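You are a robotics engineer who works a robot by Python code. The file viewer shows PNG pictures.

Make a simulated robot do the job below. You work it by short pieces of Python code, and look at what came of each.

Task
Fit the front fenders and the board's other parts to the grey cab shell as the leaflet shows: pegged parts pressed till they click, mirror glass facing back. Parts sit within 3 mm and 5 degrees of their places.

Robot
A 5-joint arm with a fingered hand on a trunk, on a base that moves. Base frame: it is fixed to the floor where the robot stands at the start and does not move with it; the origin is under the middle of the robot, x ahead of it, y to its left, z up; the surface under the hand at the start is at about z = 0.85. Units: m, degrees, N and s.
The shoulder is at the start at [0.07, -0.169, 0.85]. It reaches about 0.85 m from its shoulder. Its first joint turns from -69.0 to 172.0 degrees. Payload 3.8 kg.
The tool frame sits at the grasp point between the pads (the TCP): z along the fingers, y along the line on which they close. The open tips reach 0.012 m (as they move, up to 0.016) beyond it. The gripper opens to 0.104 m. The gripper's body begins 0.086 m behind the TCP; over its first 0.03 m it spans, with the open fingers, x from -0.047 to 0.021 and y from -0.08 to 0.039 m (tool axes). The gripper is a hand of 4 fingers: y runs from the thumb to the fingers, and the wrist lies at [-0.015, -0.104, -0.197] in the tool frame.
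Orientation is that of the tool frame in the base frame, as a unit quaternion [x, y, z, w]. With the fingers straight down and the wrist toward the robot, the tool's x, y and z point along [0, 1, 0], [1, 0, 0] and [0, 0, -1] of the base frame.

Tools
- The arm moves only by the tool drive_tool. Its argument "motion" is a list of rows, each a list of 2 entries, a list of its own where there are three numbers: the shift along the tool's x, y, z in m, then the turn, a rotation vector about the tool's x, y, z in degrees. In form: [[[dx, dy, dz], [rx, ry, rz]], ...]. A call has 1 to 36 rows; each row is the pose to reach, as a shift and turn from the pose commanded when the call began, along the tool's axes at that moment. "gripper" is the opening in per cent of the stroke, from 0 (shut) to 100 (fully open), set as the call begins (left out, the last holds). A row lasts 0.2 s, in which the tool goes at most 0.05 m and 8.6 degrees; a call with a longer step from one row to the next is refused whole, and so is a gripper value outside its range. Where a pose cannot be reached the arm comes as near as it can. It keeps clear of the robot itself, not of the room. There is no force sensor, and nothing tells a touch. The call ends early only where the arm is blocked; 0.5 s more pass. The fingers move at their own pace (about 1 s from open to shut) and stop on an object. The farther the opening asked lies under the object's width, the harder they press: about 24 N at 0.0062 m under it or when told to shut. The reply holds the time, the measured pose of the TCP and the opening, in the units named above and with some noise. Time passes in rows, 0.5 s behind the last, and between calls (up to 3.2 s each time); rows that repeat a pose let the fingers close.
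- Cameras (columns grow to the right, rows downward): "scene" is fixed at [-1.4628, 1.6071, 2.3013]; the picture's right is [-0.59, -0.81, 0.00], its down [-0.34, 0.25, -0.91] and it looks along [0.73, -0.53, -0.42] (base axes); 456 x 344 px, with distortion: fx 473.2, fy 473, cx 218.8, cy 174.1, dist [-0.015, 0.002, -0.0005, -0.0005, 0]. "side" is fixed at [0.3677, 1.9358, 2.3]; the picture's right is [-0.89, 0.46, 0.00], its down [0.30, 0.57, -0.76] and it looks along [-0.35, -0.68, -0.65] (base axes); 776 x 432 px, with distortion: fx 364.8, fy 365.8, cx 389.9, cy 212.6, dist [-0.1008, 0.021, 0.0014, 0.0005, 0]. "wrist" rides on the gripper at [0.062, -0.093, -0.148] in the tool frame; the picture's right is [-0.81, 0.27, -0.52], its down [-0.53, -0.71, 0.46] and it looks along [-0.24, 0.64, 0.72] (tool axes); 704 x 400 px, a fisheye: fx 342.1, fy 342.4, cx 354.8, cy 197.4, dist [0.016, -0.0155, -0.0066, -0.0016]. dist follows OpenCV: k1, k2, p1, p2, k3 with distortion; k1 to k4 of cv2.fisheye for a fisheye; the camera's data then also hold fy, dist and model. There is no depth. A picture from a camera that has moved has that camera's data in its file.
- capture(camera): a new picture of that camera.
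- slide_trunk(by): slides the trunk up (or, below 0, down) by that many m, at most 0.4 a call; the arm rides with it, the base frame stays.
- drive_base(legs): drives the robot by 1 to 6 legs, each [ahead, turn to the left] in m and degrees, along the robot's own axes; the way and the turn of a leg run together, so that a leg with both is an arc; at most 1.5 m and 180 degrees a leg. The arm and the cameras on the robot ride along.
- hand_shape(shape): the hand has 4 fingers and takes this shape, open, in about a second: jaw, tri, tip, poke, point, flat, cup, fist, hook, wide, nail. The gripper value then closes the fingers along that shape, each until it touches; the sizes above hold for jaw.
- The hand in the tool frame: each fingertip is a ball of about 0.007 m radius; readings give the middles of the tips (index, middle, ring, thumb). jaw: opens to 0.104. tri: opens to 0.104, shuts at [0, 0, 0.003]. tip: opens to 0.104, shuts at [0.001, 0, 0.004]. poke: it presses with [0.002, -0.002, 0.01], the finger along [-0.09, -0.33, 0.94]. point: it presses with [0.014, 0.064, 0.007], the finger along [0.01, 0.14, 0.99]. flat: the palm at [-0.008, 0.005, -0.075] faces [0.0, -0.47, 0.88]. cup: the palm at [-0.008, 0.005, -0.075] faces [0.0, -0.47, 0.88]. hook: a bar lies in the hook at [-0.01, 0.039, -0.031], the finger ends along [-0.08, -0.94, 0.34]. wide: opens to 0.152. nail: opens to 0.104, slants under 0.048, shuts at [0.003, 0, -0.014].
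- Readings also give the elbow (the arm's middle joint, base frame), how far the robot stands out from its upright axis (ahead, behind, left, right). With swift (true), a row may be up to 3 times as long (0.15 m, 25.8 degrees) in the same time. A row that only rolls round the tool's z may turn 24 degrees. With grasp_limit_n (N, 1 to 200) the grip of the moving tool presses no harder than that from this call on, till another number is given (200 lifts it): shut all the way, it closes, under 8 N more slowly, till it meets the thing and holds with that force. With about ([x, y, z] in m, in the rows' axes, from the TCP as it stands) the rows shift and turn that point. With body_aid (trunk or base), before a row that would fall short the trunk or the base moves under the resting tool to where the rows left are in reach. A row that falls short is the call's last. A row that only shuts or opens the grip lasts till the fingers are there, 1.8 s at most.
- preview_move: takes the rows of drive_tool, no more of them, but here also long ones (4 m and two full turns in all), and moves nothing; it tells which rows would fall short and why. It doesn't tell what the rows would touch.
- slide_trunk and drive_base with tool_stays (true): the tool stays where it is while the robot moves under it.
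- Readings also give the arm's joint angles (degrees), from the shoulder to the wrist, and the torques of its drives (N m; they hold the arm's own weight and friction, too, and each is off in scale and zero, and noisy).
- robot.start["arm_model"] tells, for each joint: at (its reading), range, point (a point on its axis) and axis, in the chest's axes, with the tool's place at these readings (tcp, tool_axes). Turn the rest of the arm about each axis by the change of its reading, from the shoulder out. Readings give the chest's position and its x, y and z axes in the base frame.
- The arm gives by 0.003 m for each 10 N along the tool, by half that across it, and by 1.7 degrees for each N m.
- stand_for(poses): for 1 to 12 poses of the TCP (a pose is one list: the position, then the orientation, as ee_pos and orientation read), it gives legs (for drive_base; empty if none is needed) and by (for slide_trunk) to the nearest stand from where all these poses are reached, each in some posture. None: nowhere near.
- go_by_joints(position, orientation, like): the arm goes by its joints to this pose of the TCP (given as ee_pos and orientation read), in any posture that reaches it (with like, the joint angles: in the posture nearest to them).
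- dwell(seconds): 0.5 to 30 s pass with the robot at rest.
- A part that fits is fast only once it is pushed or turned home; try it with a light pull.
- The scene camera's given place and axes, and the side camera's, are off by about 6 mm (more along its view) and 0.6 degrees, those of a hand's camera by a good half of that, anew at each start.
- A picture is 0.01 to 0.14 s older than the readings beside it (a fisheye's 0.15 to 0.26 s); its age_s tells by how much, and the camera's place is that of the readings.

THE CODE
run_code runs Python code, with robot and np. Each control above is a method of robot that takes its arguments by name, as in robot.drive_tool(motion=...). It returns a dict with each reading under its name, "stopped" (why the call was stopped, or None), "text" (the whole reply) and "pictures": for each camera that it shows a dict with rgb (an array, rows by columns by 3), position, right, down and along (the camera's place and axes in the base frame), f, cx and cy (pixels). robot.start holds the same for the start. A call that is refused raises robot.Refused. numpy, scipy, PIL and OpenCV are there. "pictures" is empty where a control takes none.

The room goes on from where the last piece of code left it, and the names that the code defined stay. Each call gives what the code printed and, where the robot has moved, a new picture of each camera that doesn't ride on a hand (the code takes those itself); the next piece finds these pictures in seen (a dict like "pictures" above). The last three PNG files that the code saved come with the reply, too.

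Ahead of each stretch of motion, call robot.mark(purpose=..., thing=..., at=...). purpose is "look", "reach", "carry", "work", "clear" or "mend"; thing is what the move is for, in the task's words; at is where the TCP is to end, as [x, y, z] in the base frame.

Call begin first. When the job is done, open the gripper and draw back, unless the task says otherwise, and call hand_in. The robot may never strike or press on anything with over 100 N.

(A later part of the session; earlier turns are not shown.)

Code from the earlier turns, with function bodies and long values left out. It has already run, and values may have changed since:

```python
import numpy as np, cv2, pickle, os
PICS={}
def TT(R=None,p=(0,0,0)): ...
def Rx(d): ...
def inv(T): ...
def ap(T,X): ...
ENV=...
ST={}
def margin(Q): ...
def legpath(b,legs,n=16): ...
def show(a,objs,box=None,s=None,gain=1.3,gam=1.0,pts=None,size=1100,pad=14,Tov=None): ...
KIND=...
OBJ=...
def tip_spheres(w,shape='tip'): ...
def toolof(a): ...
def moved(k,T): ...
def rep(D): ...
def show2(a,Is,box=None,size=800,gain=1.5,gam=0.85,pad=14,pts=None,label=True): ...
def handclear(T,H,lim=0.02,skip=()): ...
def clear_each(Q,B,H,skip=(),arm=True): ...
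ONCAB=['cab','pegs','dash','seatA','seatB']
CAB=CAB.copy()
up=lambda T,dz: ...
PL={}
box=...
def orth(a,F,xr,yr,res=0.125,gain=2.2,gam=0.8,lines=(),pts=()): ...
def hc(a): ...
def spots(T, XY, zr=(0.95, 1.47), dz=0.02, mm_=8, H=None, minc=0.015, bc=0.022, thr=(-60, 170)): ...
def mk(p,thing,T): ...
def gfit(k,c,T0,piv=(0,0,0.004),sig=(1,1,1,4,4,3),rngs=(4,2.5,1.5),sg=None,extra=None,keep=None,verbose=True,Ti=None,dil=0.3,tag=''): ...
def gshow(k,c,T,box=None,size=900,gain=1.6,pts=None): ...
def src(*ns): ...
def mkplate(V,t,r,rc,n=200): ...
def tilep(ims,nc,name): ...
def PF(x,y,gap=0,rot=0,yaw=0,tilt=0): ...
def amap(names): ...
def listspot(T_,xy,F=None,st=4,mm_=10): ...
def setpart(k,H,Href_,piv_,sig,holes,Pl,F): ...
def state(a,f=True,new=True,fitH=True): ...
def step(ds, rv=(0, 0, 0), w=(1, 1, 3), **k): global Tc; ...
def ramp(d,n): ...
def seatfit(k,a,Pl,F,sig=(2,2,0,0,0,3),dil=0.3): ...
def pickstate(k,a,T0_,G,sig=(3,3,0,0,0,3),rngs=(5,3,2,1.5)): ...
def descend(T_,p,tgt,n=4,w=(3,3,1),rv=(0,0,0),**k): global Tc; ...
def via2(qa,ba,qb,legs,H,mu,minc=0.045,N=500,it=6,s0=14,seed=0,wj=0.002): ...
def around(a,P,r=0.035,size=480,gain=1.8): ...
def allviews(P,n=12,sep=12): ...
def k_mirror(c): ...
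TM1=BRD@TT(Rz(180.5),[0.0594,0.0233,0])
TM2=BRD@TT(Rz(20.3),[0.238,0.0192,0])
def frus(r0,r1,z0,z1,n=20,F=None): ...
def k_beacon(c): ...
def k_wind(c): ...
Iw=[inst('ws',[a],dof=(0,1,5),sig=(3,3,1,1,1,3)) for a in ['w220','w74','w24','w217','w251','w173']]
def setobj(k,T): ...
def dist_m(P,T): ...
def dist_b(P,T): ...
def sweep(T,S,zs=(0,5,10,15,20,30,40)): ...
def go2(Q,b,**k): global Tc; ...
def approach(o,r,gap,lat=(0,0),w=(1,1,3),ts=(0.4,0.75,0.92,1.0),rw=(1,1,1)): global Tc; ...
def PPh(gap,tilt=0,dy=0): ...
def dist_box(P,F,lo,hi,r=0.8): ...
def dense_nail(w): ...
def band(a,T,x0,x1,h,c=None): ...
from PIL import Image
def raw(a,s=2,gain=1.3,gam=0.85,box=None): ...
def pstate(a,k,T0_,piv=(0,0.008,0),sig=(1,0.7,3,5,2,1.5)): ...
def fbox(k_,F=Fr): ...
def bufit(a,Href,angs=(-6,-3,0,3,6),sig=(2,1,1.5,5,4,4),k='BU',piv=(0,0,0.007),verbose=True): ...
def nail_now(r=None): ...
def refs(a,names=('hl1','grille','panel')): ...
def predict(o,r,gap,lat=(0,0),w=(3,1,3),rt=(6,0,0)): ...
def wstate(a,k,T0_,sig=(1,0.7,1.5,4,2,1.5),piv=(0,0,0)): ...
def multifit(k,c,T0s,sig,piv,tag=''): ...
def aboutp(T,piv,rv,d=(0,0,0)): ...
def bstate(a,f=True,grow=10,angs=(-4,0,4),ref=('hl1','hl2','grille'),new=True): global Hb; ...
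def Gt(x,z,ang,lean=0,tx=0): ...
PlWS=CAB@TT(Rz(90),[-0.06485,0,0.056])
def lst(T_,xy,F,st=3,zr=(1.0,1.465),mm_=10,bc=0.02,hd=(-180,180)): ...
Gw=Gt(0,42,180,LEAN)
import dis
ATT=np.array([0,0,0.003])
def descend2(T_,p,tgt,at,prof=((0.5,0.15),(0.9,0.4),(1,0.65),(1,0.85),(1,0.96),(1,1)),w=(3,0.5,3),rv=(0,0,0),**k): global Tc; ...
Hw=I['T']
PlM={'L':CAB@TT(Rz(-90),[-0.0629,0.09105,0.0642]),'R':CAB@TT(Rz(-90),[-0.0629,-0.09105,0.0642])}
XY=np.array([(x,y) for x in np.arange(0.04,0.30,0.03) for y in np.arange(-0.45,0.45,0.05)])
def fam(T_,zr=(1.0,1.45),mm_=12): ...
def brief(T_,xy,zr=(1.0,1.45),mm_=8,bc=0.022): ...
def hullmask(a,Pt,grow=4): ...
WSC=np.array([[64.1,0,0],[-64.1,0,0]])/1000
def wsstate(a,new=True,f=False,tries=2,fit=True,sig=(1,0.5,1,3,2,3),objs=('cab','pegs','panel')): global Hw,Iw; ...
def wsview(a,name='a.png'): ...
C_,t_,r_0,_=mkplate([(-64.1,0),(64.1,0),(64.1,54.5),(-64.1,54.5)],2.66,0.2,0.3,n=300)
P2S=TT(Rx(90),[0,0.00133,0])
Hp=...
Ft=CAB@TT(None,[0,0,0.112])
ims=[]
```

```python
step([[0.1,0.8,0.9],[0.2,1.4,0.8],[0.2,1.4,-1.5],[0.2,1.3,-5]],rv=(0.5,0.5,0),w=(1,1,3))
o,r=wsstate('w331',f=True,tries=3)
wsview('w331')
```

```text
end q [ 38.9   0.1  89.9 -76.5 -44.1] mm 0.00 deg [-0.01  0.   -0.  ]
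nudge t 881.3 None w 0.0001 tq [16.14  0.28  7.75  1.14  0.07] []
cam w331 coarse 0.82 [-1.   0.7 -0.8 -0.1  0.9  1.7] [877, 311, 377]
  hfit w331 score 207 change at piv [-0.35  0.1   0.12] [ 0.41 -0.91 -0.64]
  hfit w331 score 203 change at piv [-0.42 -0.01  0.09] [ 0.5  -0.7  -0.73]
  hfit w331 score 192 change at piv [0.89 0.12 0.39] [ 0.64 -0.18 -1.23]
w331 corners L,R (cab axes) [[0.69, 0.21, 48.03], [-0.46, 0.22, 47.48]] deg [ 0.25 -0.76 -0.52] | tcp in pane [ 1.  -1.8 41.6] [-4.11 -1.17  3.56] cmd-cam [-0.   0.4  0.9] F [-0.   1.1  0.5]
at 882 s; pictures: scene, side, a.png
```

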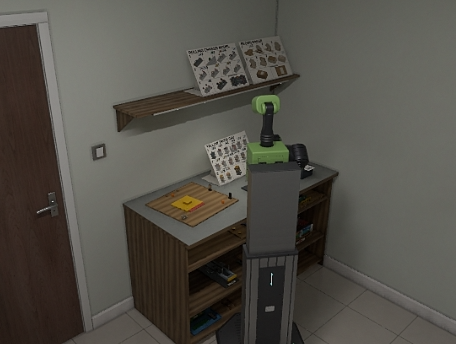

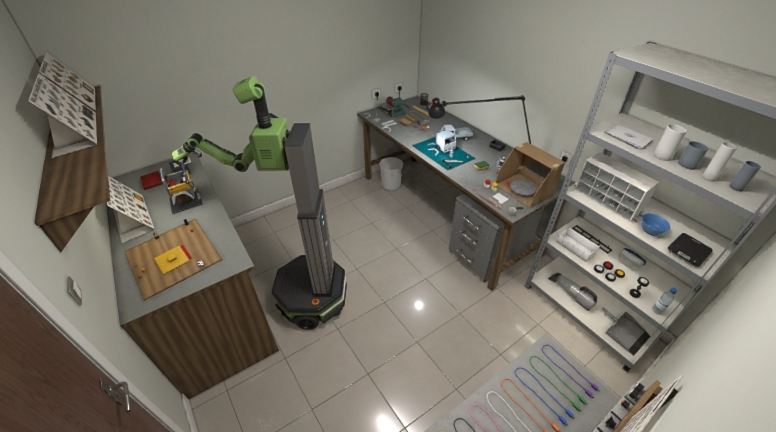

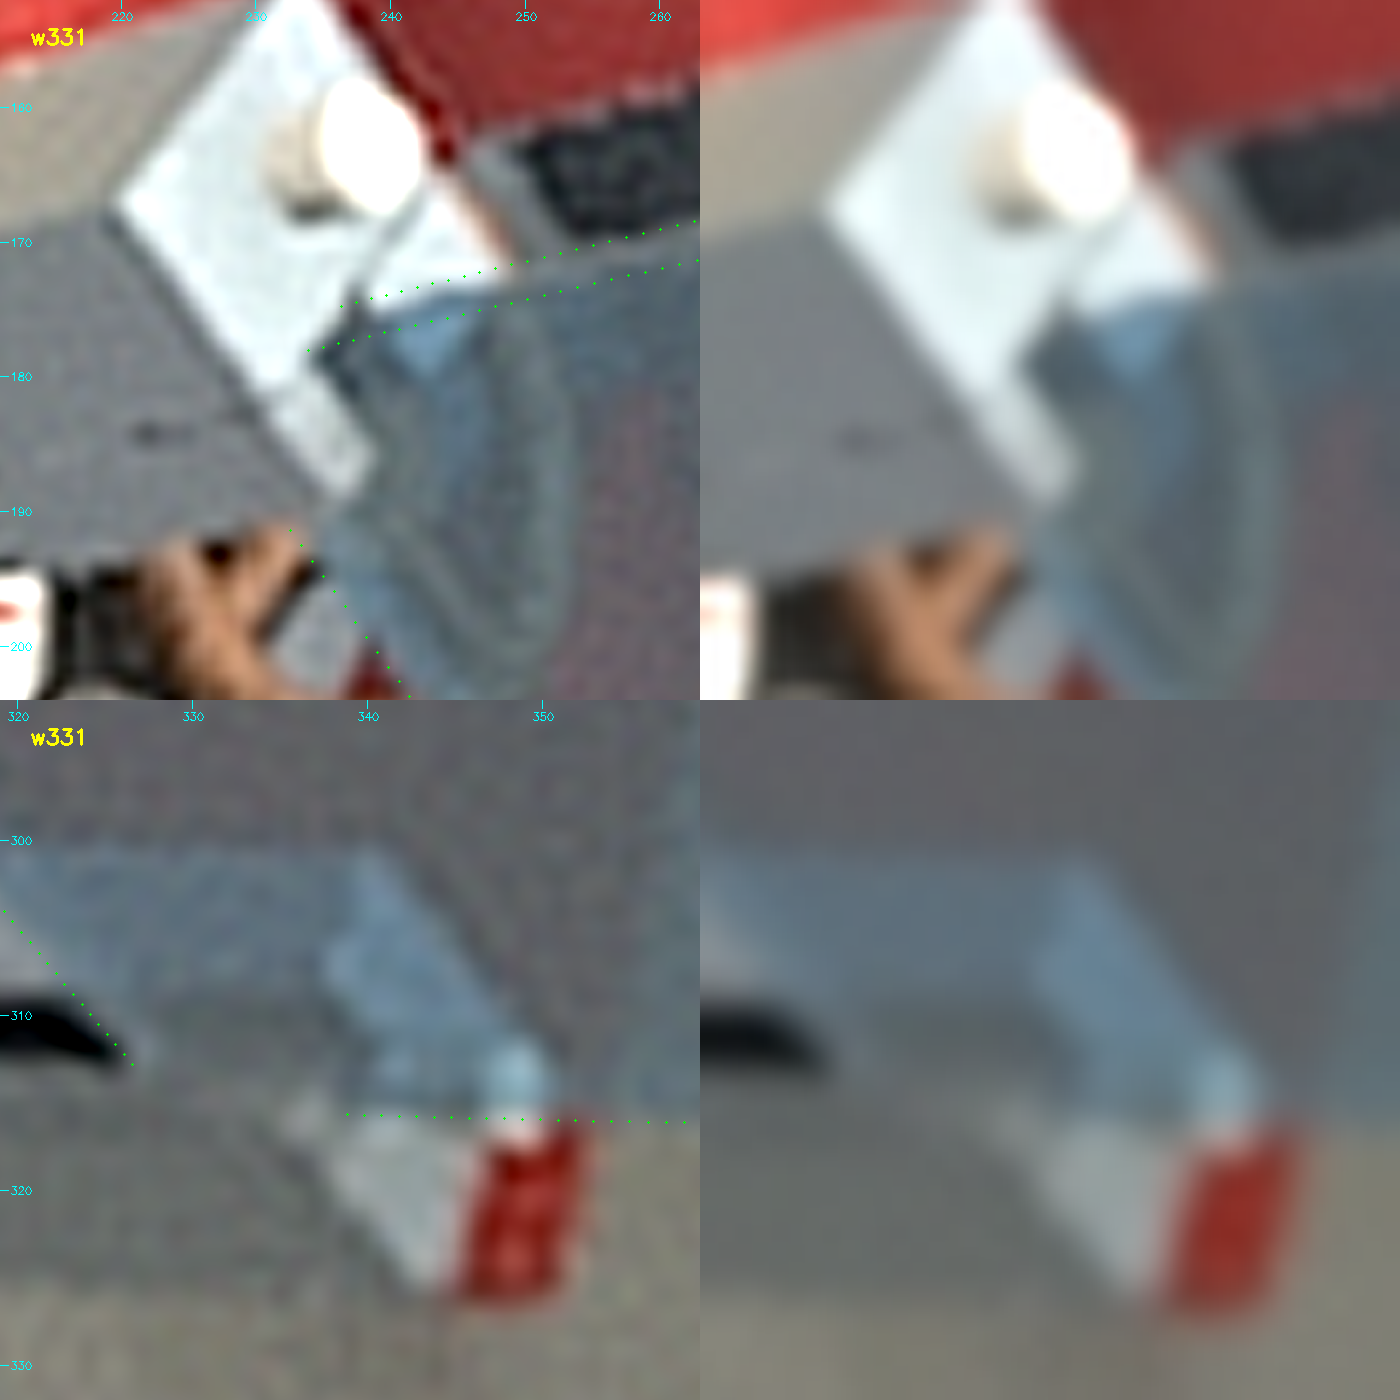

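```python
step([[0,0,-5],[-0.05,-0.05,-14],[-0.1,-0.1,-25],[-0.1,-0.15,-35],[-0.1,-0.2,-41],[-0.1,-0.2,-44]],rv=(-0.1,0.5,0.35),w=(1,2,2))
o,r=wsstate('w332',f=True,tries=3)
Image.fromarray(show2('w332',[Iw],size=1200,pad=40)).save('a.png')
```

```text
end q [ 35.4   0.   86.6 -70.1 -44.6] mm 0.00 deg [-0.03  0.01 -0.01]
nudge t 883.3 None w 0.0001 tq [15.22  0.34  8.08  1.18  0.09] []
cam w332 coarse 0.78 [-0.4 -0.  -1.2  0.3  1.5  0.6] [664, 335, 347]
  hfit w332 score 156 change at piv [0.37 0.09 0.18] [-0.41 -0.79  0.96]
  hfit w332 score 152 change at piv [-0.04  0.1   0.4 ] [-0.17 -0.19  0.49]
  hfit w332 score 151 change at piv [ 1.09 -0.08  0.17] [-0.18 -0.43  0.67]
w332 corners L,R (cab axes) [[0.04, 0.75, 5.12], [1.04, 0.78, 2.88]] deg [ 1.   -1.1   0.44] | tcp in pane [ 0.6 -1.9 41.4] [-3.68 -0.36  2.63] cmd-cam [-0.   0.7  0.8] F [-0.9  1.3  1. ]
at 884 s; pictures: scene, side, a.png
```

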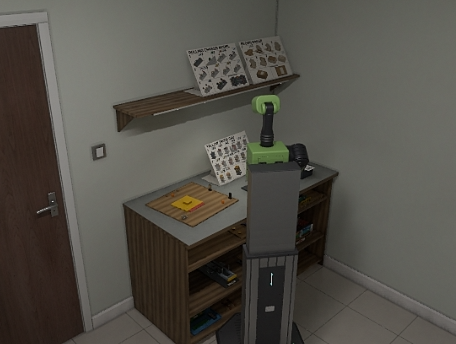

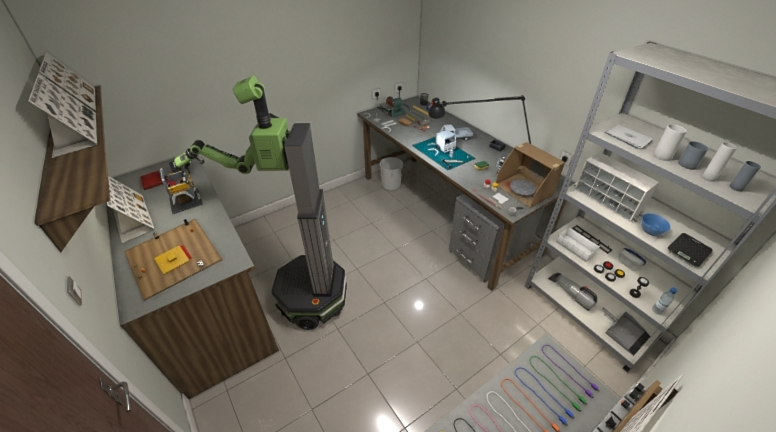

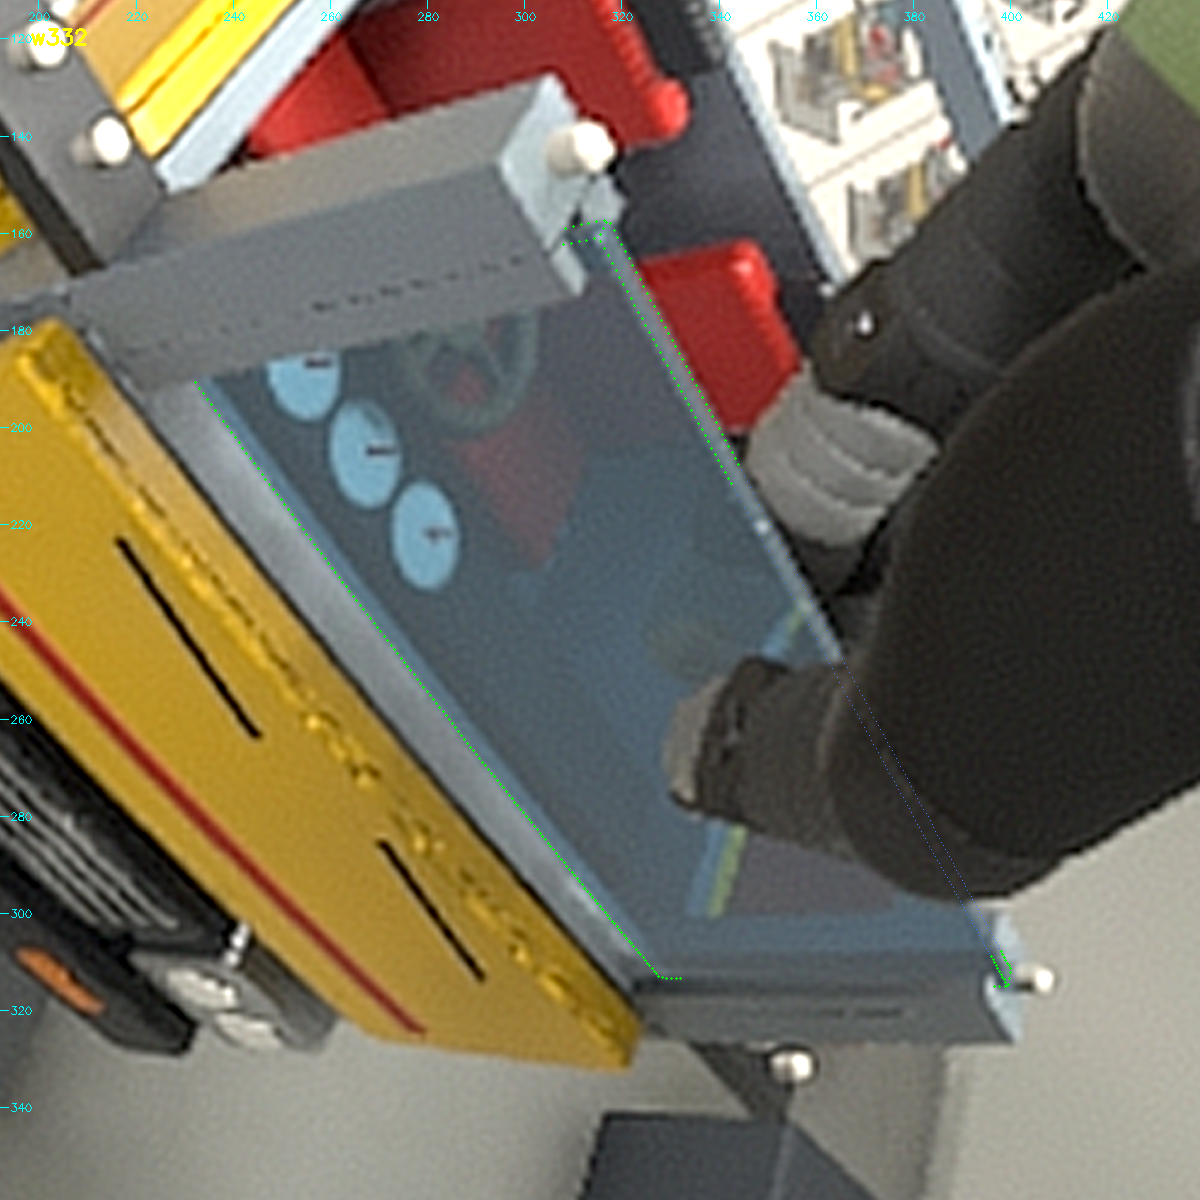

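```python
step(ramp([-0.2,-0.3,-7.2],4),rv=(-0.2,0.6,-0.1),w=(1,2,2))
o,r=wsstate('w333',f=True,tries=3)
Image.fromarray(show2('w333',[Iw],size=1200,pad=40)).save('a.png')
```

```text
end q [ 35.3   0.1  85.5 -69.5 -44.6] mm 0.00 deg [ 0.43 -0.07  0.13]
nudge t 885.0 None w 0.0001 tq [12.42 -0.18  6.29  0.36  0.07] []
cam w333 coarse 0.77 [-0.9  2.2 -0.6  0.7 -0.4  0.2] [616, 327, 326]
  hfit w333 score 172 change at piv [ 0.6  -0.01  0.63] [ 8.62 -0.93  1.11]
  hfit w333 score 156 change at piv [ 0.2  -0.03  0.63] [ 5.85  1.42 -0.76]
  hfit w333 score 118 change at piv [ 0.38 -0.09  0.67] [ 0.08  0.44 -0.04]
w333 corners L,R (cab axes) [[-7.96, 1.96, 3.25], [-4.32, 2.1, -1.43]] deg [1.97 8.11 1.77] | tcp in pane [-0.1 -2.  41.1] [-12.28   0.81   1.57] cmd-cam [ 0.1  0.1 -2.2] F [-1.4  1.1 -3.8]
at 886 s; pictures: scene, side, a.png
```

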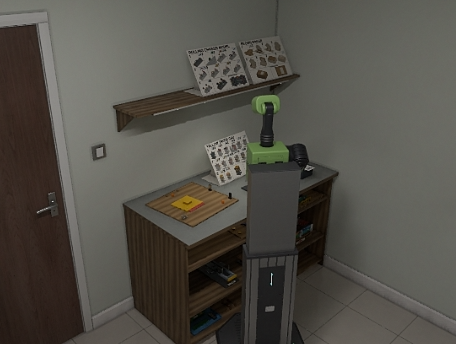

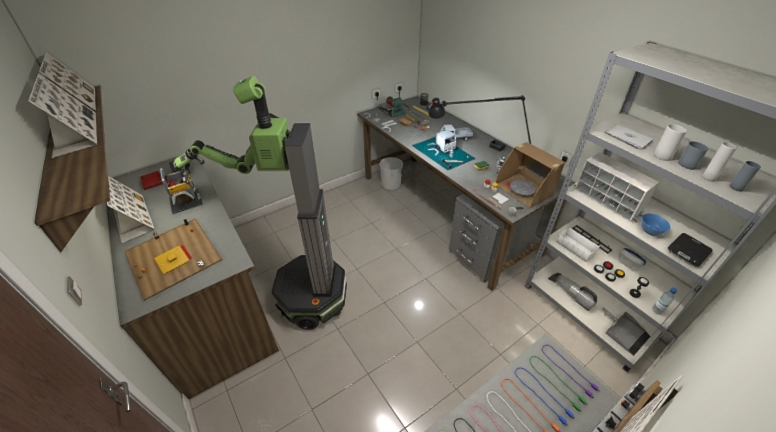

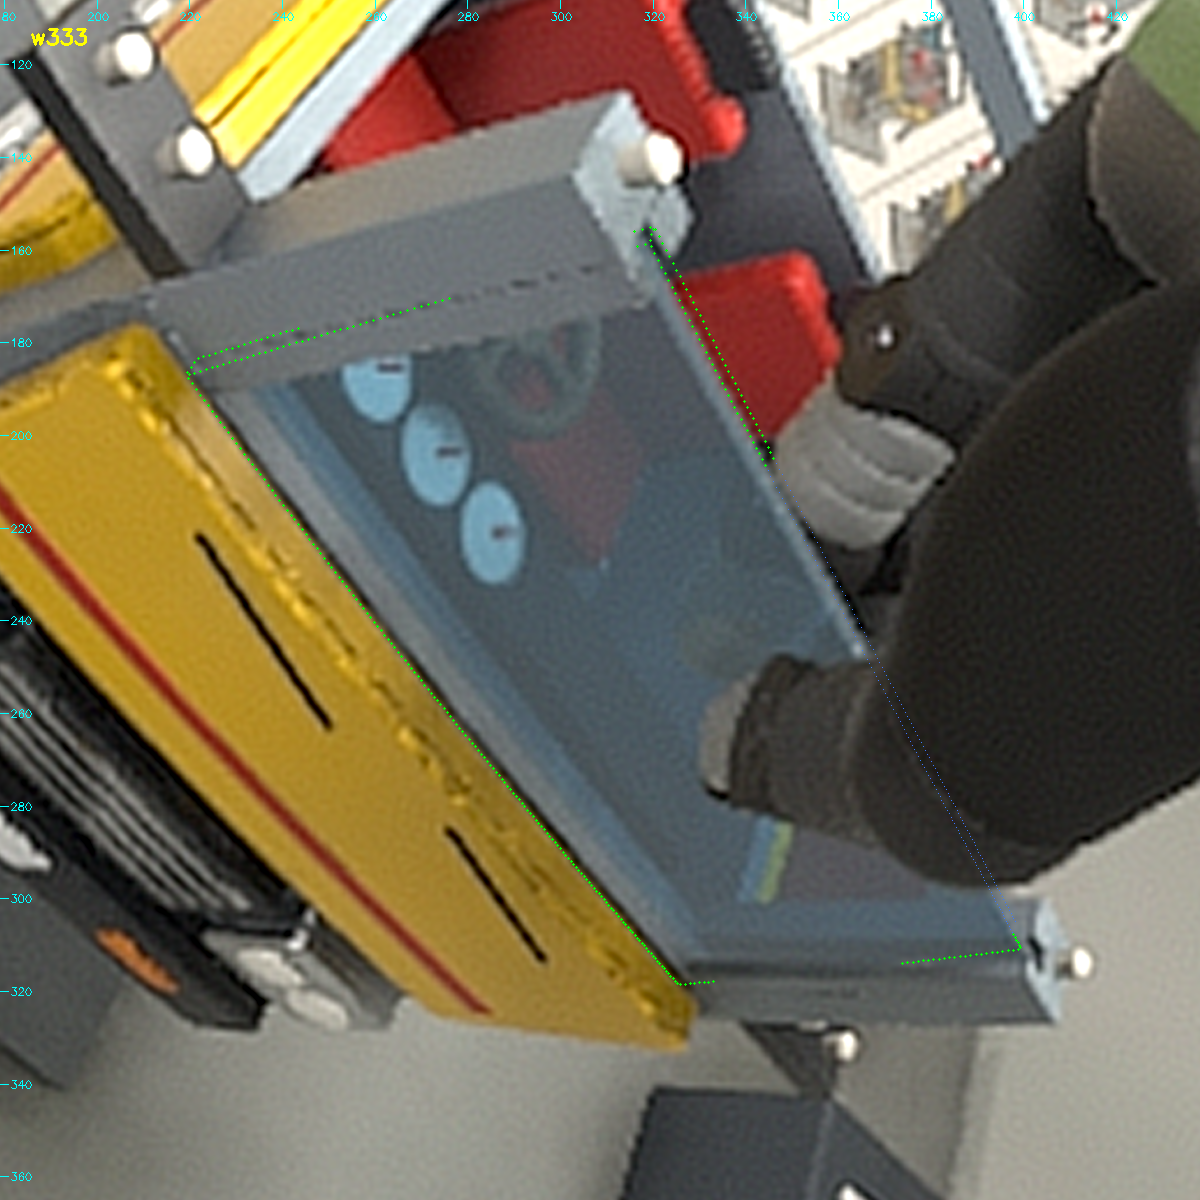

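```python
moved('ws',PlWS); ONCAB.append('ws'); ENV['a_ws']=box([-0.06485,0,0.0833],[0.0015,0.064,0.0275],F=CAB)
Image.fromarray(show('w333',['ws'],size=1200,box=(200,120,430,340))).save('a.png')
XY=np.array([(x,y) for x in np.arange(0.04,0.30,0.02) for y in np.arange(-0.45,0.45,0.05)])
for lean in (-10,-18,-26,-34,-42):
    R_=spots(TM2@Gt(0,33,0,lean),XY,mm_=8,zr=(1.0,1.46),bc=0.022,thr=(-100,170))
    print('lean',lean,len(R_))
    for y in np.arange(-0.1,0.31,0.1):
        a_=R_[abs(R_[:,6]-y)<1e-3]
        if len(a_): m_=margin(a_[:,:5]); j=np.argmax(m_); print('    ',a_[j,:5].round(0),a_[j,5:9].round(2),m_[j].round(0),'x range',a_[:,5].min().round(2),a_[:,5].max().round(2))
```

```text
Traceback (most recent call last):
  File "code706", line 1, in <module>
    moved('ws',PlWS); ONCAB.append('ws'); ENV['a_ws']=box([-0.06485,0,0.0833],[0.0015,0.064,0.0275],F=CAB)
    ~~~~~^^^^^^^^^^^
ValueError: The truth value of an array with more than one element is ambiguous. Use a.any() or a.all()
at 886 s; pictures: none, as the robot has not moved
```

```python
print({k:(type(v).__name__, getattr(v,'shape',None)) for k,v in OBJ['ws'].items()})
print({k:(type(v).__name__, getattr(v,'shape',None)) for k,v in OBJ['panel'].items()})
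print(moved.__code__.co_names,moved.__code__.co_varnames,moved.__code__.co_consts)
print(type(OBJ['ws'].get('ver')),OBJ['panel'].get('ver'))
dis.dis(moved)
```

```text
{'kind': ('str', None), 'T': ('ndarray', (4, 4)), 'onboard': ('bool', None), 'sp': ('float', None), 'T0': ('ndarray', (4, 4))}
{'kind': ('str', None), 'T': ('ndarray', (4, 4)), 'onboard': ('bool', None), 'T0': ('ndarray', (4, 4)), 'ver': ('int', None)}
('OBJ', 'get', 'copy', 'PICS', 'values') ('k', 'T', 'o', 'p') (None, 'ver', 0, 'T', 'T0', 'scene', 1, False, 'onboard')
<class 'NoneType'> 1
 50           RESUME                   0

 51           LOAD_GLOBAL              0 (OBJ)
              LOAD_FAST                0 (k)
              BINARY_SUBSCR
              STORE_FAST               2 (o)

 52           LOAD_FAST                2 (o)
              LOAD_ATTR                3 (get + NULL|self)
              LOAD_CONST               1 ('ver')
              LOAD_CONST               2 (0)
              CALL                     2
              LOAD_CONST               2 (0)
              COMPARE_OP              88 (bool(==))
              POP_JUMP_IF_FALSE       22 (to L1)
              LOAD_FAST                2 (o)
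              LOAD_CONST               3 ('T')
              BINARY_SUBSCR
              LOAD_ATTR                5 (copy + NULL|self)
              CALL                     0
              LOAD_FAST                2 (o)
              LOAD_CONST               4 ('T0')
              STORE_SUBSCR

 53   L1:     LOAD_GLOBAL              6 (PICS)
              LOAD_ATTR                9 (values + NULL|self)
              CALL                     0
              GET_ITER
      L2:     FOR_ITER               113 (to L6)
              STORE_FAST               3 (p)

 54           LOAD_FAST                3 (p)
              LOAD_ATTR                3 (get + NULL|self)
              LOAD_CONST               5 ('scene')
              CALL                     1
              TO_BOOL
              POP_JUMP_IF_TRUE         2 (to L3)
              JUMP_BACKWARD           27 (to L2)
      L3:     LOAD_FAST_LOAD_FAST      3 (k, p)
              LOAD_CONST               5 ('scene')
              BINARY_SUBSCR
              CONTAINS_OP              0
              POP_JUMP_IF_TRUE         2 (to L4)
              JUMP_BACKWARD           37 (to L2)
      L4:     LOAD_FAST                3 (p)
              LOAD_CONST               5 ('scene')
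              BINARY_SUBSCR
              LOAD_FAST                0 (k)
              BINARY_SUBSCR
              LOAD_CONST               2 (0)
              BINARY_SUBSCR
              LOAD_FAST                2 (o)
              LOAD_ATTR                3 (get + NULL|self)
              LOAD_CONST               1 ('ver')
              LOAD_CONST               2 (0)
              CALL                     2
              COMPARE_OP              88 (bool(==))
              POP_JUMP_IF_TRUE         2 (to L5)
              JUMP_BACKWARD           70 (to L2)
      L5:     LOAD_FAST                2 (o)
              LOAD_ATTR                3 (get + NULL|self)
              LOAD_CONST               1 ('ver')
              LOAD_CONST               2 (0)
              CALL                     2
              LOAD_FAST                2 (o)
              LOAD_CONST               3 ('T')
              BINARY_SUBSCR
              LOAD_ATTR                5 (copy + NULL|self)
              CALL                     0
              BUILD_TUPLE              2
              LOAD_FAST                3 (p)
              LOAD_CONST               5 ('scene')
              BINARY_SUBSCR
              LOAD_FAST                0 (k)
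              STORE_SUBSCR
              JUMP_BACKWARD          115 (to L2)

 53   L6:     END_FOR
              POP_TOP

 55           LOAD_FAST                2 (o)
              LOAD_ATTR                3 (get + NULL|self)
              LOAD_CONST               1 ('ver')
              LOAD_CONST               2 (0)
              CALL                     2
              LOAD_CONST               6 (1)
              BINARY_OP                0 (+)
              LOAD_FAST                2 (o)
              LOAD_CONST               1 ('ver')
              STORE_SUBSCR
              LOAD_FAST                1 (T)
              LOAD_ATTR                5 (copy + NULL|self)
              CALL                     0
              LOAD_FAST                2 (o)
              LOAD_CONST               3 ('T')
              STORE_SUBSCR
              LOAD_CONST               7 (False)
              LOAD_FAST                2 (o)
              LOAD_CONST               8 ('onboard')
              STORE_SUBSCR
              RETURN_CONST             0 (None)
at 886 s; pictures: none, as the robot has not moved
```

```python
nfix=0
for p_ in PICS.values():
    if p_.get('scene'):
        for k_,v_ in list(p_['scene'].items()):
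            if isinstance(v_,np.ndarray): p_['scene'][k_]=(0,v_); nfix+=1
print(nfix)
moved('ws',PlWS); ONCAB.append('ws'); ENV['a_ws']=box([-0.06485,0,0.0833],[0.0015,0.064,0.0275],F=CAB)
PICS['w333']['scene']['ws']=(OBJ['ws']['ver'],PlWS)
Image.fromarray(show('w333',['ws'],size=1200,box=(200,120,430,340))).save('a.png')
XY=np.array([(x,y) for x in np.arange(0.04,0.30,0.02) for y in np.arange(-0.45,0.45,0.05)])
for lean in (-10,-18,-26,-34,-42):
    R_=spots(TM2@Gt(0,33,0,lean),XY,mm_=8,zr=(1.0,1.46),bc=0.022,thr=(-100,170))
    print('lean',lean,len(R_))
    for y in np.arange(-0.1,0.31,0.1):
        a_=R_[abs(R_[:,6]-y)<1e-3]
        if len(a_): m_=margin(a_[:,:5]); j=np.argmax(m_); print('    ',a_[j,:5].round(0),a_[j,5:9].round(2),m_[j].round(0),'x range',a_[:,5].min().round(2),a_[:,5].max().round(2))
```

```text
1260
lean -10 360
     [-43. 124.  72.  59.  62.] [ 0.24 -0.1  52.05  1.1 ] 23.0 x range 0.16 0.24
     [-44. 125.  54.  79.  58.] [ 0.2  -0.   47.46  1.04] 22.0 x range 0.16 0.22
     [-45. 125.  43.  92.  53.] [ 0.2   0.1  41.85  1.  ] 21.0 x range 0.18 0.22
     [-54. 115.  26. 104.  42.] [ 0.2   0.2  43.6   1.04] 11.0 x range 0.2 0.2
lean -18 577
     [-41. 121.  73.  53.  56.] [ 0.22 -0.1  51.94  1.1 ] 25.0 x range 0.14 0.24
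     [-41. 121.  55.  73.  52.] [ 0.18 -0.   47.76  1.04] 25.0 x range 0.14 0.22
     [-42. 122.  44.  88.  48.] [ 0.18  0.1  42.76  1.  ] 24.0 x range 0.16 0.22
     [-46. 119.  38.  94.  40.] [ 0.2   0.2  37.71  1.02] 20.0 x range 0.18 0.2
lean -26 654
     [-38. 118.  86.  38.  48.] [ 0.24 -0.1  49.43  1.12] 28.0 x range 0.12 0.24
     [-38. 119.  78.  51.  43.] [ 0.22 -0.   42.62  1.1 ] 28.0 x range 0.12 0.22
     [-38. 119.  55.  76.  42.] [ 0.18  0.1  40.22  1.02] 28.0 x range 0.14 0.22
     [-43. 114.  37.  92.  35.] [ 0.18  0.2  39.99  1.02] 23.0 x range 0.18 0.2
lean -34 495
     [-43.  63.  39.  54.  13.] [ 0.2  -0.1  85.74  1.38] 23.0 x range 0.1 0.22
     [-39. 106.  48.  68.  36.] [ 0.12 -0.   55.1   1.08] 27.0 x range 0.1 0.22
     [-35. 115.  54.  73.  37.] [ 0.16  0.1  41.64  1.02] 31.0 x range 0.12 0.22
     [-36. 114.  45.  85.  32.] [ 0.18  0.2  36.76  1.  ] 30.0 x range 0.16 0.2
lean -42 333
     [-37.  85.  25.  70.  26.] [ 0.08 -0.1  77.46  1.16] 13.0 x range 0.08 0.14
     [-40.  74.  36.  64.  11.] [ 0.14 -0.   71.43  1.28] 24.0 x range 0.08 0.16
     [-34. 105.  43.  75.  28.] [ 0.12  0.1  48.47  1.04] 31.0 x range 0.1 0.2
     [-31. 111.  52.  78.  27.] [ 0.18  0.2  34.85  1.  ] 35.0 x range 0.14 0.2
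at 886 s; pictures: a.png
```

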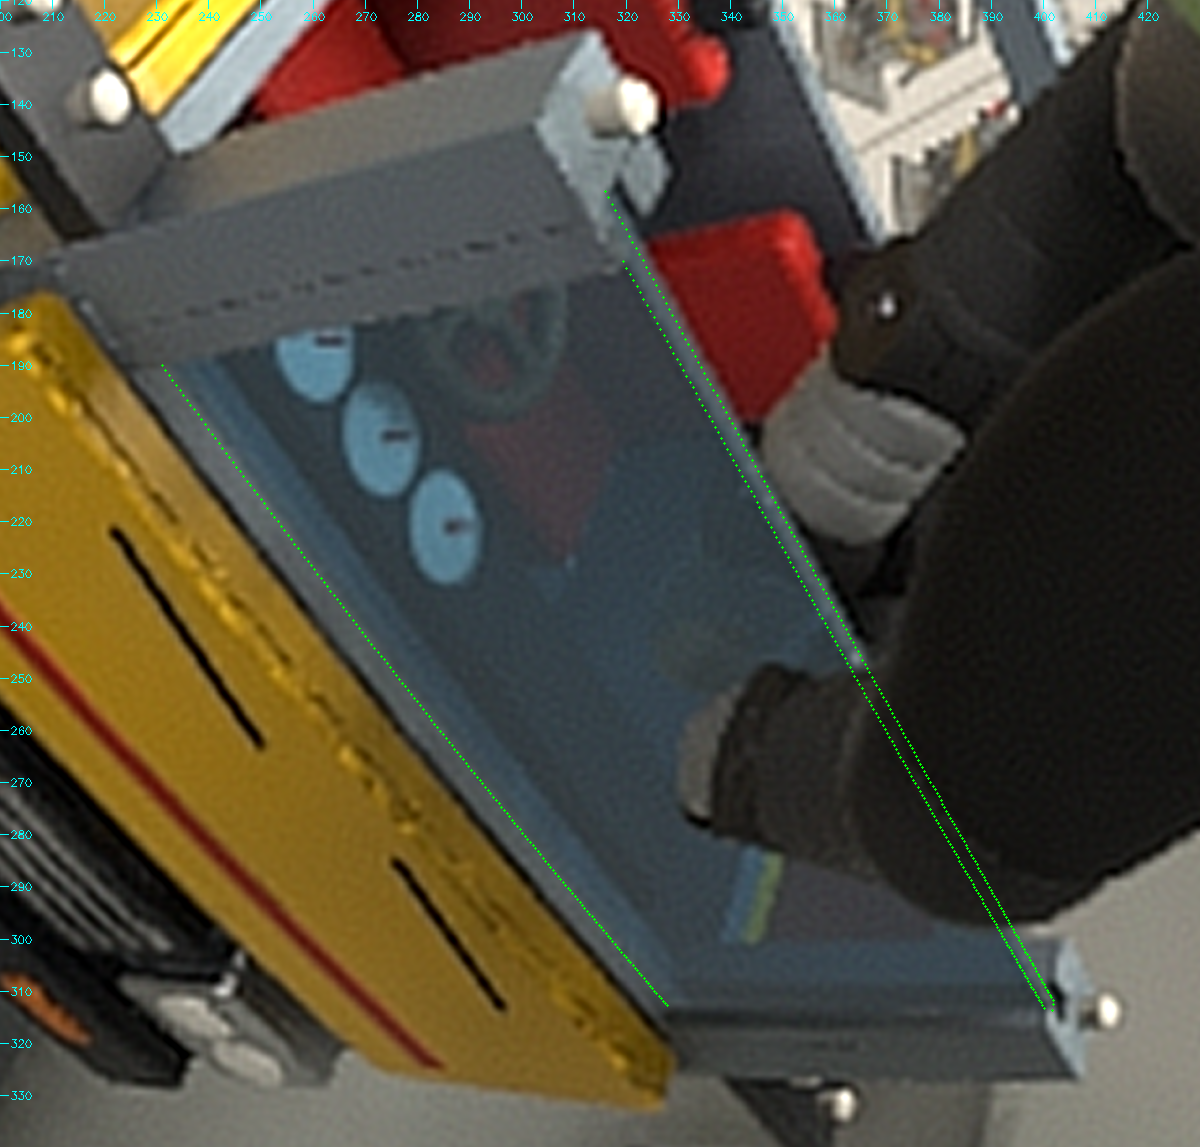

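```python
Sp=tip_spheres(0.018,'tip')
def brief(T_,xy,zr=(1.0,1.45),mm_=8,bc=0.022,H=None,skip=(),minc=0.02):
    R_=spots(T_,np.array([xy]),mm_=mm_,zr=zr,bc=bc,thr=(-100,170))
    if not len(R_): return '-'
    ce=clear_each(R_[:,:5],R_[:,5:9],np.array([[0,0,-0.1,0.001]]),skip=skip); 
    if isinstance(ce,dict): ce=np.min(list(ce.values()),0)
    ce=np.asarray(ce); ce=ce.min(1) if ce.ndim>1 and ce.shape[0]==len(R_) else (ce.min(0) if ce.ndim>1 else ce)
    ok=ce>minc
    if not ok.any(): return '(collides %.3f)'%ce.max()
    R_=R_[ok]; ce=ce[ok]
    s=''; m_=margin(R_[:,:5]); used=np.zeros(len(R_),bool)
    for j in np.argsort(-m_):
        if used[j]: continue
        g=(abs(R_[:,7]-R_[j,7])<25)&(np.abs(R_[:,:5]-R_[j,:5]).max(1)<60); used|=g
        s+=f'[hd{R_[j,7]:.0f} z{R_[j,8]:.2f}({R_[g,8].min():.2f}-{R_[g,8].max():.2f}) m{m_[j]:.0f} c{ce[j]*1000:.0f} q{R_[j,:5].round().astype(int).tolist()}] '
    return s
for xy in ((0.178,0.175),(0.19,0.11),(0.19,0.04)):
    print(xy)
    for lean in (-12,-24,-36):
        G_=Gt(0,33,0,lean); print('  lean',lean)
        for n_,T_ in (('m1',TM1),('m2',TM2),('L',PlM['L']),('R',PlM['R'])): print('     ',n_,brief(T_@G_,xy))
```

```text
(0.178, 0.175)
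  lean -12
Traceback (most recent call last):
  File "code709", line 21, in <module>
    for n_,T_ in (('m1',TM1),('m2',TM2),('L',PlM['L']),('R',PlM['R'])): print('     ',n_,brief(T_@G_,xy))
                                                                                         ~~~~~^^^^^^^^^^
  File "code709", line 7, in brief
    ce=np.asarray(ce); ce=ce.min(1) if ce.ndim>1 and ce.shape[0]==len(R_) else (ce.min(0) if ce.ndim>1 else ce)
ValueError: setting an array element with a sequence. The requested array has an inhomogeneous shape after 2 dimensions. The detected shape was (2, 3) + inhomogeneous part.
at 886 s; pictures: none, as the robot has not moved
```

```python
ce=clear_each(np.tile(ST['q'],(3,1)),np.tile(ST['b'],(3,1)),np.array([[0,0,-0.1,0.001]])); print(type(ce),len(ce),ce)
```

```text
<class 'tuple'> 2 (array([0.0667, 0.0667, 0.0667]), array([[ 0.6655, -0.276 ,  1.076 ],
       [ 0.6655, -0.276 ,  1.076 ],
       [ 0.6655, -0.276 ,  1.076 ]]))
at 886 s; pictures: none, as the robot has not moved
```

```python
def brief(T_,xy,zr=(1.0,1.45),mm_=8,bc=0.022,H=None,skip=(),minc=0.02):
    R_=spots(T_,np.array([xy]),mm_=mm_,zr=zr,bc=bc,thr=(-100,170))
    if not len(R_): return '-'
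    ce=clear_each(R_[:,:5],R_[:,5:9],np.array([[0,0,-0.1,0.001]]),skip=skip)[0]
    ok=ce>minc
    if not ok.any(): return '(collides %.3f)'%ce.max()
    R_=R_[ok]; ce=ce[ok]
    s=''; m_=margin(R_[:,:5]); used=np.zeros(len(R_),bool)
    for j in np.argsort(-m_):
        if used[j]: continue
        g=(abs(R_[:,7]-R_[j,7])<25)&(np.abs(R_[:,:5]-R_[j,:5]).max(1)<60); used|=g
        s+=f'[hd{R_[j,7]:.0f} z{R_[j,8]:.2f}({R_[g,8].min():.2f}-{R_[g,8].max():.2f}) m{m_[j]:.0f} c{ce[j]*1000:.0f} q{R_[j,:5].round().astype(int).tolist()}] '
    return s
for xy in ((0.178,0.175),(0.19,0.11),(0.19,0.04)):
    print(xy)
    for lean in (-12,-24,-36):
        G_=Gt(0,33,0,lean); print('  lean',lean)
        for n_,T_ in (('m1',TM1),('m2',TM2),('L',PlM['L']),('R',PlM['R'])): print('     ',n_,brief(T_@G_,xy))
```

```text
(0.178, 0.175)
  lean -12
      m1 [hd38 z1.45(1.41-1.45) m16 c91 q[3, 33, 73, -99, 101]] 
      m2 -
      L -
      R [hd68 z1.35(1.27-1.45) m17 c81 q[139, 130, 60, -97, -88]] [hd-10 z1.35(1.33-1.45) m13 c81 q[-52, 134, 86, 3, 115]] 
  lean -24
      m1 [hd41 z1.45(1.43-1.45) m13 c89 q[10, 33, 60, -102, 92]] 
      m2 [hd40 z1.01(1.01-1.19) m24 c64 q[-42, 116, 38, 91, 39]] 
      L [hd-13 z1.45(1.31-1.45) m31 c94 q[14, 8, 109, -81, -25]] 
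      R [hd71 z1.43(1.21-1.45) m13 c75 q[151, 134, 63, -81, -102]] 
  lean -36
      m1 [hd45 z1.45(1.43-1.45) m13 c88 q[17, 35, 41, -102, 84]] 
      m2 [hd37 z1.01(1.01-1.23) m32 c33 q[-34, 114, 52, 78, 32]] 
      L [hd9 z1.45(1.31-1.45) m23 c99 q[-11, 45, 121, -79, 14]] 
      R [hd-31 z1.45(1.01-1.45) m25 c69 q[33, 2, 75, -59, -48]] 
(0.19, 0.11)
  lean -12
      m1 [hd43 z1.45(1.45-1.45) m11 c91 q[2, 31, 77, -104, 106]] 
      m2 [hd43 z1.01(1.01-1.17) m20 c69 q[-46, 122, 40, 93, 50]] 
      L [hd-19 z1.41(1.41-1.45) m18 c89 q[19, -5, 114, -95, -27]] 
      R [hd-8 z1.39(1.37-1.45) m13 c81 q[-53, 134, 99, -12, 117]] 
  lean -24
      m1 -
      m2 [hd39 z1.03(1.01-1.25) m27 c40 q[-39, 120, 56, 76, 43]] [hd65 z1.27(1.07-1.27) m12 c75 q[-54, 82, 38, 73, 21]] 
      L [hd1 z1.45(1.35-1.45) m20 c94 q[1, 21, 124, -86, -4]] 
      R [hd-37 z1.29(1.15-1.29) m14 c75 q[46, -9, 90, -93, -45]] 
  lean -36
      m1 -
      m2 [hd46 z1.19(1.19-1.29) m23 c20 q[-43, 99, 63, 58, 20]] 
      L [hd23 z1.45(1.39-1.45) m13 c99 q[-32, 63, 131, -87, 48]] 
      R [hd-18 z1.45(1.19-1.45) m37 c69 q[19, 14, 97, -68, -34]] 
(0.19, 0.04)
  lean -12
      m1 -
      m2 [hd46 z1.01(1.01-1.23) m23 c41 q[-43, 124, 48, 85, 56]] 
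      L [hd-3 z1.45(1.39-1.45) m21 c89 q[6, 6, 123, -91, -9]] 
      R [hd-5 z1.41(1.41-1.45) m9 c81 q[-56, 138, 109, -25, 123]] 
  lean -24
      m1 -
      m2 [hd42 z1.05(1.03-1.27) m27 c25 q[-38, 120, 63, 67, 46]] [hd77 z1.31(1.21-1.31) m13 c73 q[-53, 73, 33, 71, 21]] 
      L [hd18 z1.45(1.43-1.45) m11 c94 q[-13, 38, 133, -92, 24]] 
      R [hd-23 z1.45(1.27-1.45) m23 c75 q[22, 0, 98, -77, -36]] 
  lean -36
      m1 -
      m2 [hd58 z1.27(1.27-1.33) m20 c20 q[-46, 86, 60, 52, 16]] 
      L -
      R [hd-2 z1.45(1.27-1.45) m31 c69 q[2, 31, 113, -75, -8]]
at 886 s; pictures: none, as the robot has not moved
```

```python
xy=(0.178,0.175)
for lean in (-18,-6,5,15,25,35,45):
    G_=Gt(0,33,0,lean); print('  lean',lean)
    for n_,T_ in (('m1',TM1),('R',PlM['R'])): print('     ',n_,brief(T_@G_,xy,zr=(1.0,1.47)))
    print('      hand',handclear(PlM['R']@G_,tip_spheres(0.018,'tip'),lim=0.02))
print(KIND['mirror'][1]); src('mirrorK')
ims=[around(a,ap(TM1,[0,0,0.02]),r=0.035,size=460) for a in allviews(ap(TM1,[0,0,0.02]),n=30)[:8]]; tilep(ims,4,'a.png')
```

```text
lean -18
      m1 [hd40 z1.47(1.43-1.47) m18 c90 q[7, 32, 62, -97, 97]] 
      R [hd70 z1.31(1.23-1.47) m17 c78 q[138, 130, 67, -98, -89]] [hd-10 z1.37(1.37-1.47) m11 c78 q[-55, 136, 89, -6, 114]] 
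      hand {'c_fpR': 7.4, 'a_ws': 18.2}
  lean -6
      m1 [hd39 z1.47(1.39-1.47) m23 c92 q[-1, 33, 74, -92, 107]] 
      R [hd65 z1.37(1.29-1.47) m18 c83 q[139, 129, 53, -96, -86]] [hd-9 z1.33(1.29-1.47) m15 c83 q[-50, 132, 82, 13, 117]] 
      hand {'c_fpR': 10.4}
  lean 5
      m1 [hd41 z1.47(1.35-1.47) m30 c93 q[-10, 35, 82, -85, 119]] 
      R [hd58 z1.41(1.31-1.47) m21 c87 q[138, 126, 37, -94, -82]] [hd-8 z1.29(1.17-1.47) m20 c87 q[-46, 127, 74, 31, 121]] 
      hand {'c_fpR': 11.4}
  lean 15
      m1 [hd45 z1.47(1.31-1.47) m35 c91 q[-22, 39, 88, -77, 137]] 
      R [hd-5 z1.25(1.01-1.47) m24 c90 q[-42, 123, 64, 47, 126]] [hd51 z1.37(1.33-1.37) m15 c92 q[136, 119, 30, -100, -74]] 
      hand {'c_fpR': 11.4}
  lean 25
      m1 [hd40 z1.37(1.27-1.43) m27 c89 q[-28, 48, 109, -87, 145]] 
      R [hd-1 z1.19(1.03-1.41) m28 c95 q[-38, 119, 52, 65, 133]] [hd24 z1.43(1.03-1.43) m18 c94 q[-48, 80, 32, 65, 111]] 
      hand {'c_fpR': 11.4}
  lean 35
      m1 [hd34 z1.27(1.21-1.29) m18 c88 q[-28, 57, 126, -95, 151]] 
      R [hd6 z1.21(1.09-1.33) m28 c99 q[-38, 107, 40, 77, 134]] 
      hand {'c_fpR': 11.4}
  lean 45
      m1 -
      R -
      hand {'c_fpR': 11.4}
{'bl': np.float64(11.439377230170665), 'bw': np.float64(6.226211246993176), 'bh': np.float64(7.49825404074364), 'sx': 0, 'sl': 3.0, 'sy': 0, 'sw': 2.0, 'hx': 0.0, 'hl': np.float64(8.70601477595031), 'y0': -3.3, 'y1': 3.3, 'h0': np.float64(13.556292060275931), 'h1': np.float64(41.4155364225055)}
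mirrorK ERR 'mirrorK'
at 886 s; pictures: a.png
```

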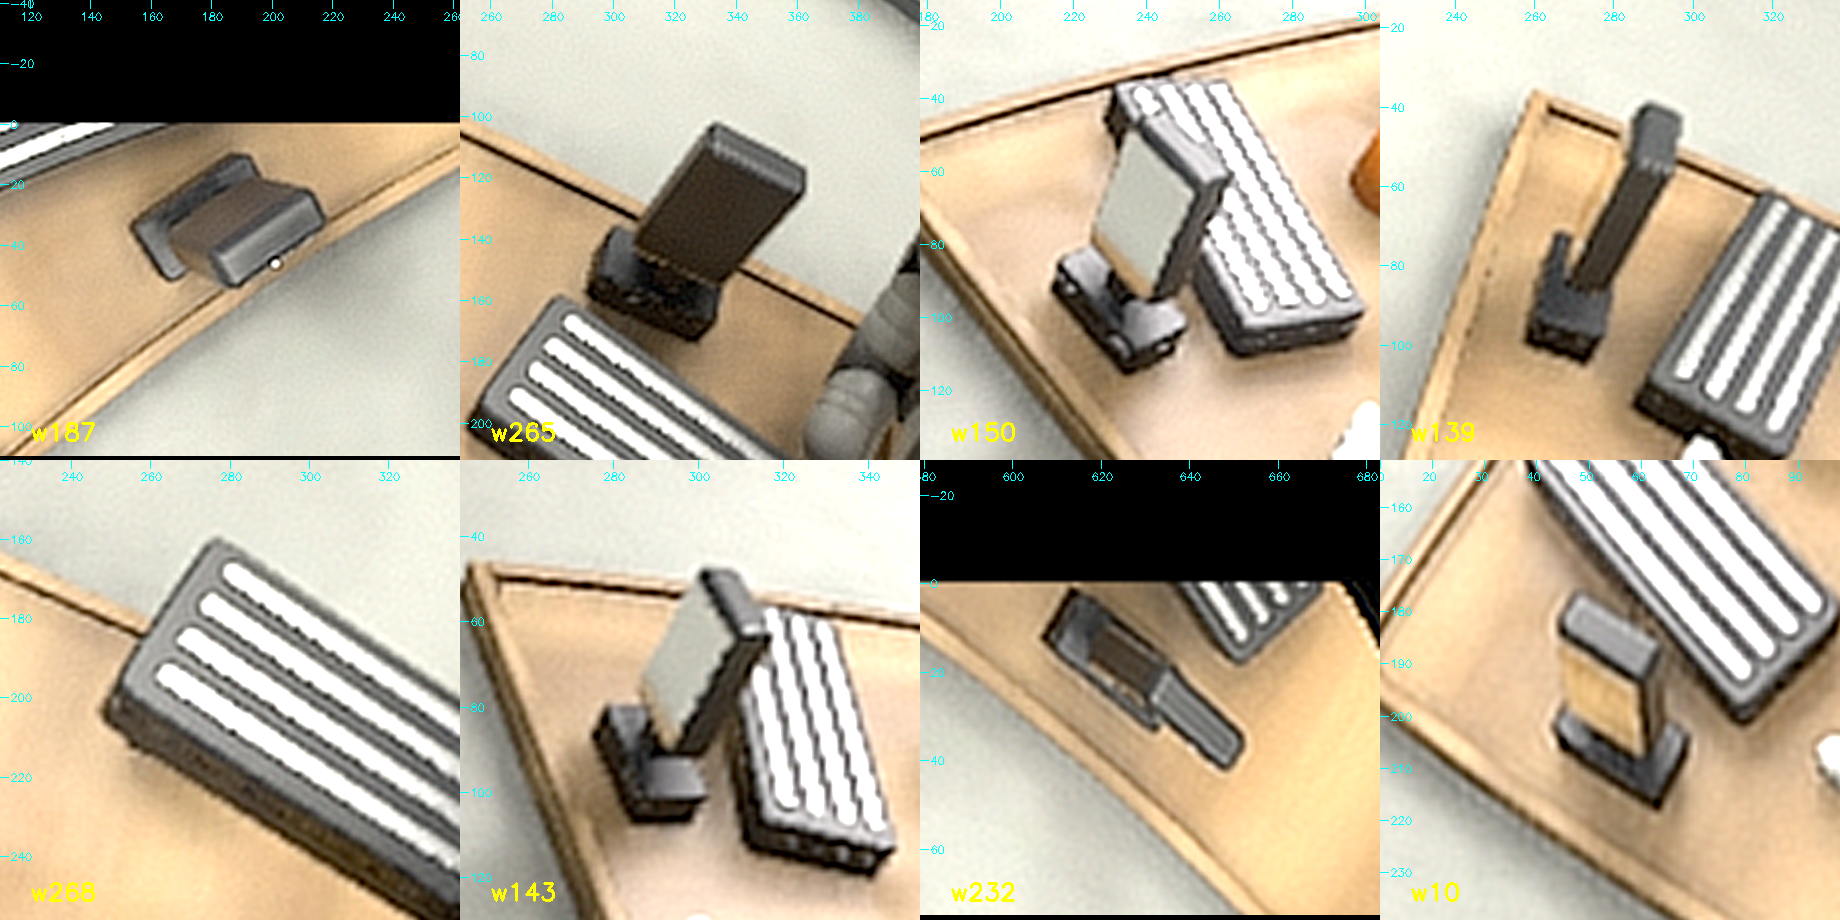

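```python
be=legpath(ST['b'],[[0.06,0]])[-1]; print(be)
for lean in (-10,-4):
    G_=Gt(0,31,0,lean); print('lean',lean,'pick'); lst(TM1@G_,be[:2],TM1,st=1,zr=(1.3,1.48),mm_=6,hd=(10,80))
    print('  place'); lst(up(PlM['R'],5)@G_,be[:2],PlM['R'],st=2,zr=(1.2,1.48),mm_=6)
```

```text
[  0.1777   0.1757 -26.6727   1.3793]
lean -10 pick
    [  2.  32.  68. -91. 104.] [39.99  1.48] m [24.] cons [ 0.98 -0.14  0.14] sing [0.057]
    [  2.  33.  72. -95. 103.] [38.68  1.46] m [20.] cons [ 0.98 -0.15  0.13] sing [0.059]
    [  2.  33.  77. -99. 102.] [37.48  1.44] m [16.] cons [ 0.98 -0.17  0.12] sing [0.061]
    [   2.   34.   81. -103.  100.] [36.36  1.42] m [12.] cons [ 0.97 -0.19  0.11] sing [0.062]
    [   3.   34.   84. -107.   99.] [35.34  1.4 ] m [8.] cons [ 0.97 -0.21  0.09] sing [0.063]
  place
    [-55. 100.  79.   0.  98.] [8.75 1.48] m [11.] cons [-0.51 -0.67 -0.53] sing [0.038]
    [-55. 106.  81.   0. 101.] [5.39 1.46] m [11.] cons [-0.73 -0.5  -0.48] sing [0.041]
    [-55. 112.  82.   1. 104.] [2.19 1.44] m [11.] cons [-0.77 -0.43 -0.46] sing [0.043]
    [-55. 117.  83.   1. 107.] [-0.81  1.42] m [11.] cons [-0.77 -0.42 -0.46] sing [0.044]
    [-54. 122.  84.   2. 110.] [-3.58  1.4 ] m [12.] cons [-0.77 -0.43 -0.47] sing [0.045]
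    [-53. 127.  84.   4. 112.] [-6.1   1.38] m [13.] cons [-0.75 -0.45 -0.49] sing [0.045]
    [-52. 131.  84.   5. 114.] [-8.36  1.36] m [14.] cons [-0.73 -0.48 -0.5 ] sing [0.045]
    [-51. 134.  84.   7. 117.] [-10.36   1.34] m [13.] cons [0.7  0.5  0.51] sing [0.045]
    [-50. 137.  84.   9. 118.] [-12.12   1.32] m [10.] cons [0.67 0.52 0.53] sing [0.045]
    [-48. 140.  84.  11. 120.] [-13.65   1.3 ] m [7.] cons [0.64 0.54 0.54] sing [0.045]
    [ 134.  125.   62. -106.  -82.] [65.32  1.28] m [9.] cons [0.61 0.65 0.47] sing [0.054]
lean -4 pick
    [ -3.  33.  73. -88. 110.] [39.97  1.48] m [27.] cons [ 0.99 -0.02  0.11] sing [0.06]
    [ -3.  33.  78. -92. 108.] [38.54  1.46] m [23.] cons [ 0.99 -0.04  0.09] sing [0.061]
    [ -2.  34.  82. -96. 107.] [37.21  1.44] m [19.] cons [ 1.   -0.07  0.08] sing [0.062]
    [  -1.   34.   86. -100.  105.] [35.98  1.42] m [15.] cons [ 0.99 -0.09  0.06] sing [0.063]
    [  -1.   34.   89. -103.  104.] [34.84  1.4 ] m [12.] cons [ 0.99 -0.12  0.04] sing [0.064]
    [   0.   35.   92. -107.  103.] [33.79  1.38] m [8.] cons [ 0.99 -0.14  0.02] sing [0.064]
  place
    [-54.  97.  74.  10. 100.] [10.09  1.48] m [12.] cons [0.02 0.86 0.5 ] sing [0.043]
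    [-54. 103.  76.   9. 102.] [6.84 1.46] m [12.] cons [0.32 0.8  0.51] sing [0.043]
    [-54. 108.  77.  10. 105.] [3.79 1.44] m [12.] cons [0.49 0.72 0.5 ] sing [0.044]
    [-53. 113.  79.  10. 108.] [0.97 1.42] m [13.] cons [0.56 0.66 0.49] sing [0.044]
    [-53. 117.  80.  11. 110.] [-1.62  1.4 ] m [13.] cons [0.6  0.64 0.49] sing [0.044]
    [-52. 121.  80.  12. 112.] [-3.98  1.38] m [14.] cons [0.61 0.63 0.49] sing [0.045]
    [-51. 125.  80.  13. 115.] [-6.09  1.36] m [15.] cons [0.61 0.63 0.49] sing [0.045]
    [-50. 129.  80.  15. 117.] [-7.98  1.34] m [16.] cons [0.6  0.63 0.5 ] sing [0.045]
    [-48. 132.  80.  17. 118.] [-9.66  1.32] m [15.] cons [0.58 0.64 0.51] sing [0.045]
    [-47. 134.  80.  19. 120.] [-11.13   1.3 ] m [13.] cons [0.56 0.65 0.52] sing [0.045]
    [-46. 137.  79.  21. 122.] [-12.41   1.28] m [10.] cons [0.54 0.65 0.53] sing [0.045]
    [-45. 139.  79.  23. 123.] [-13.51   1.26] m [8.] cons [0.51 0.66 0.54] sing [0.045]
at 886 s; pictures: none, as the robot has not moved
```

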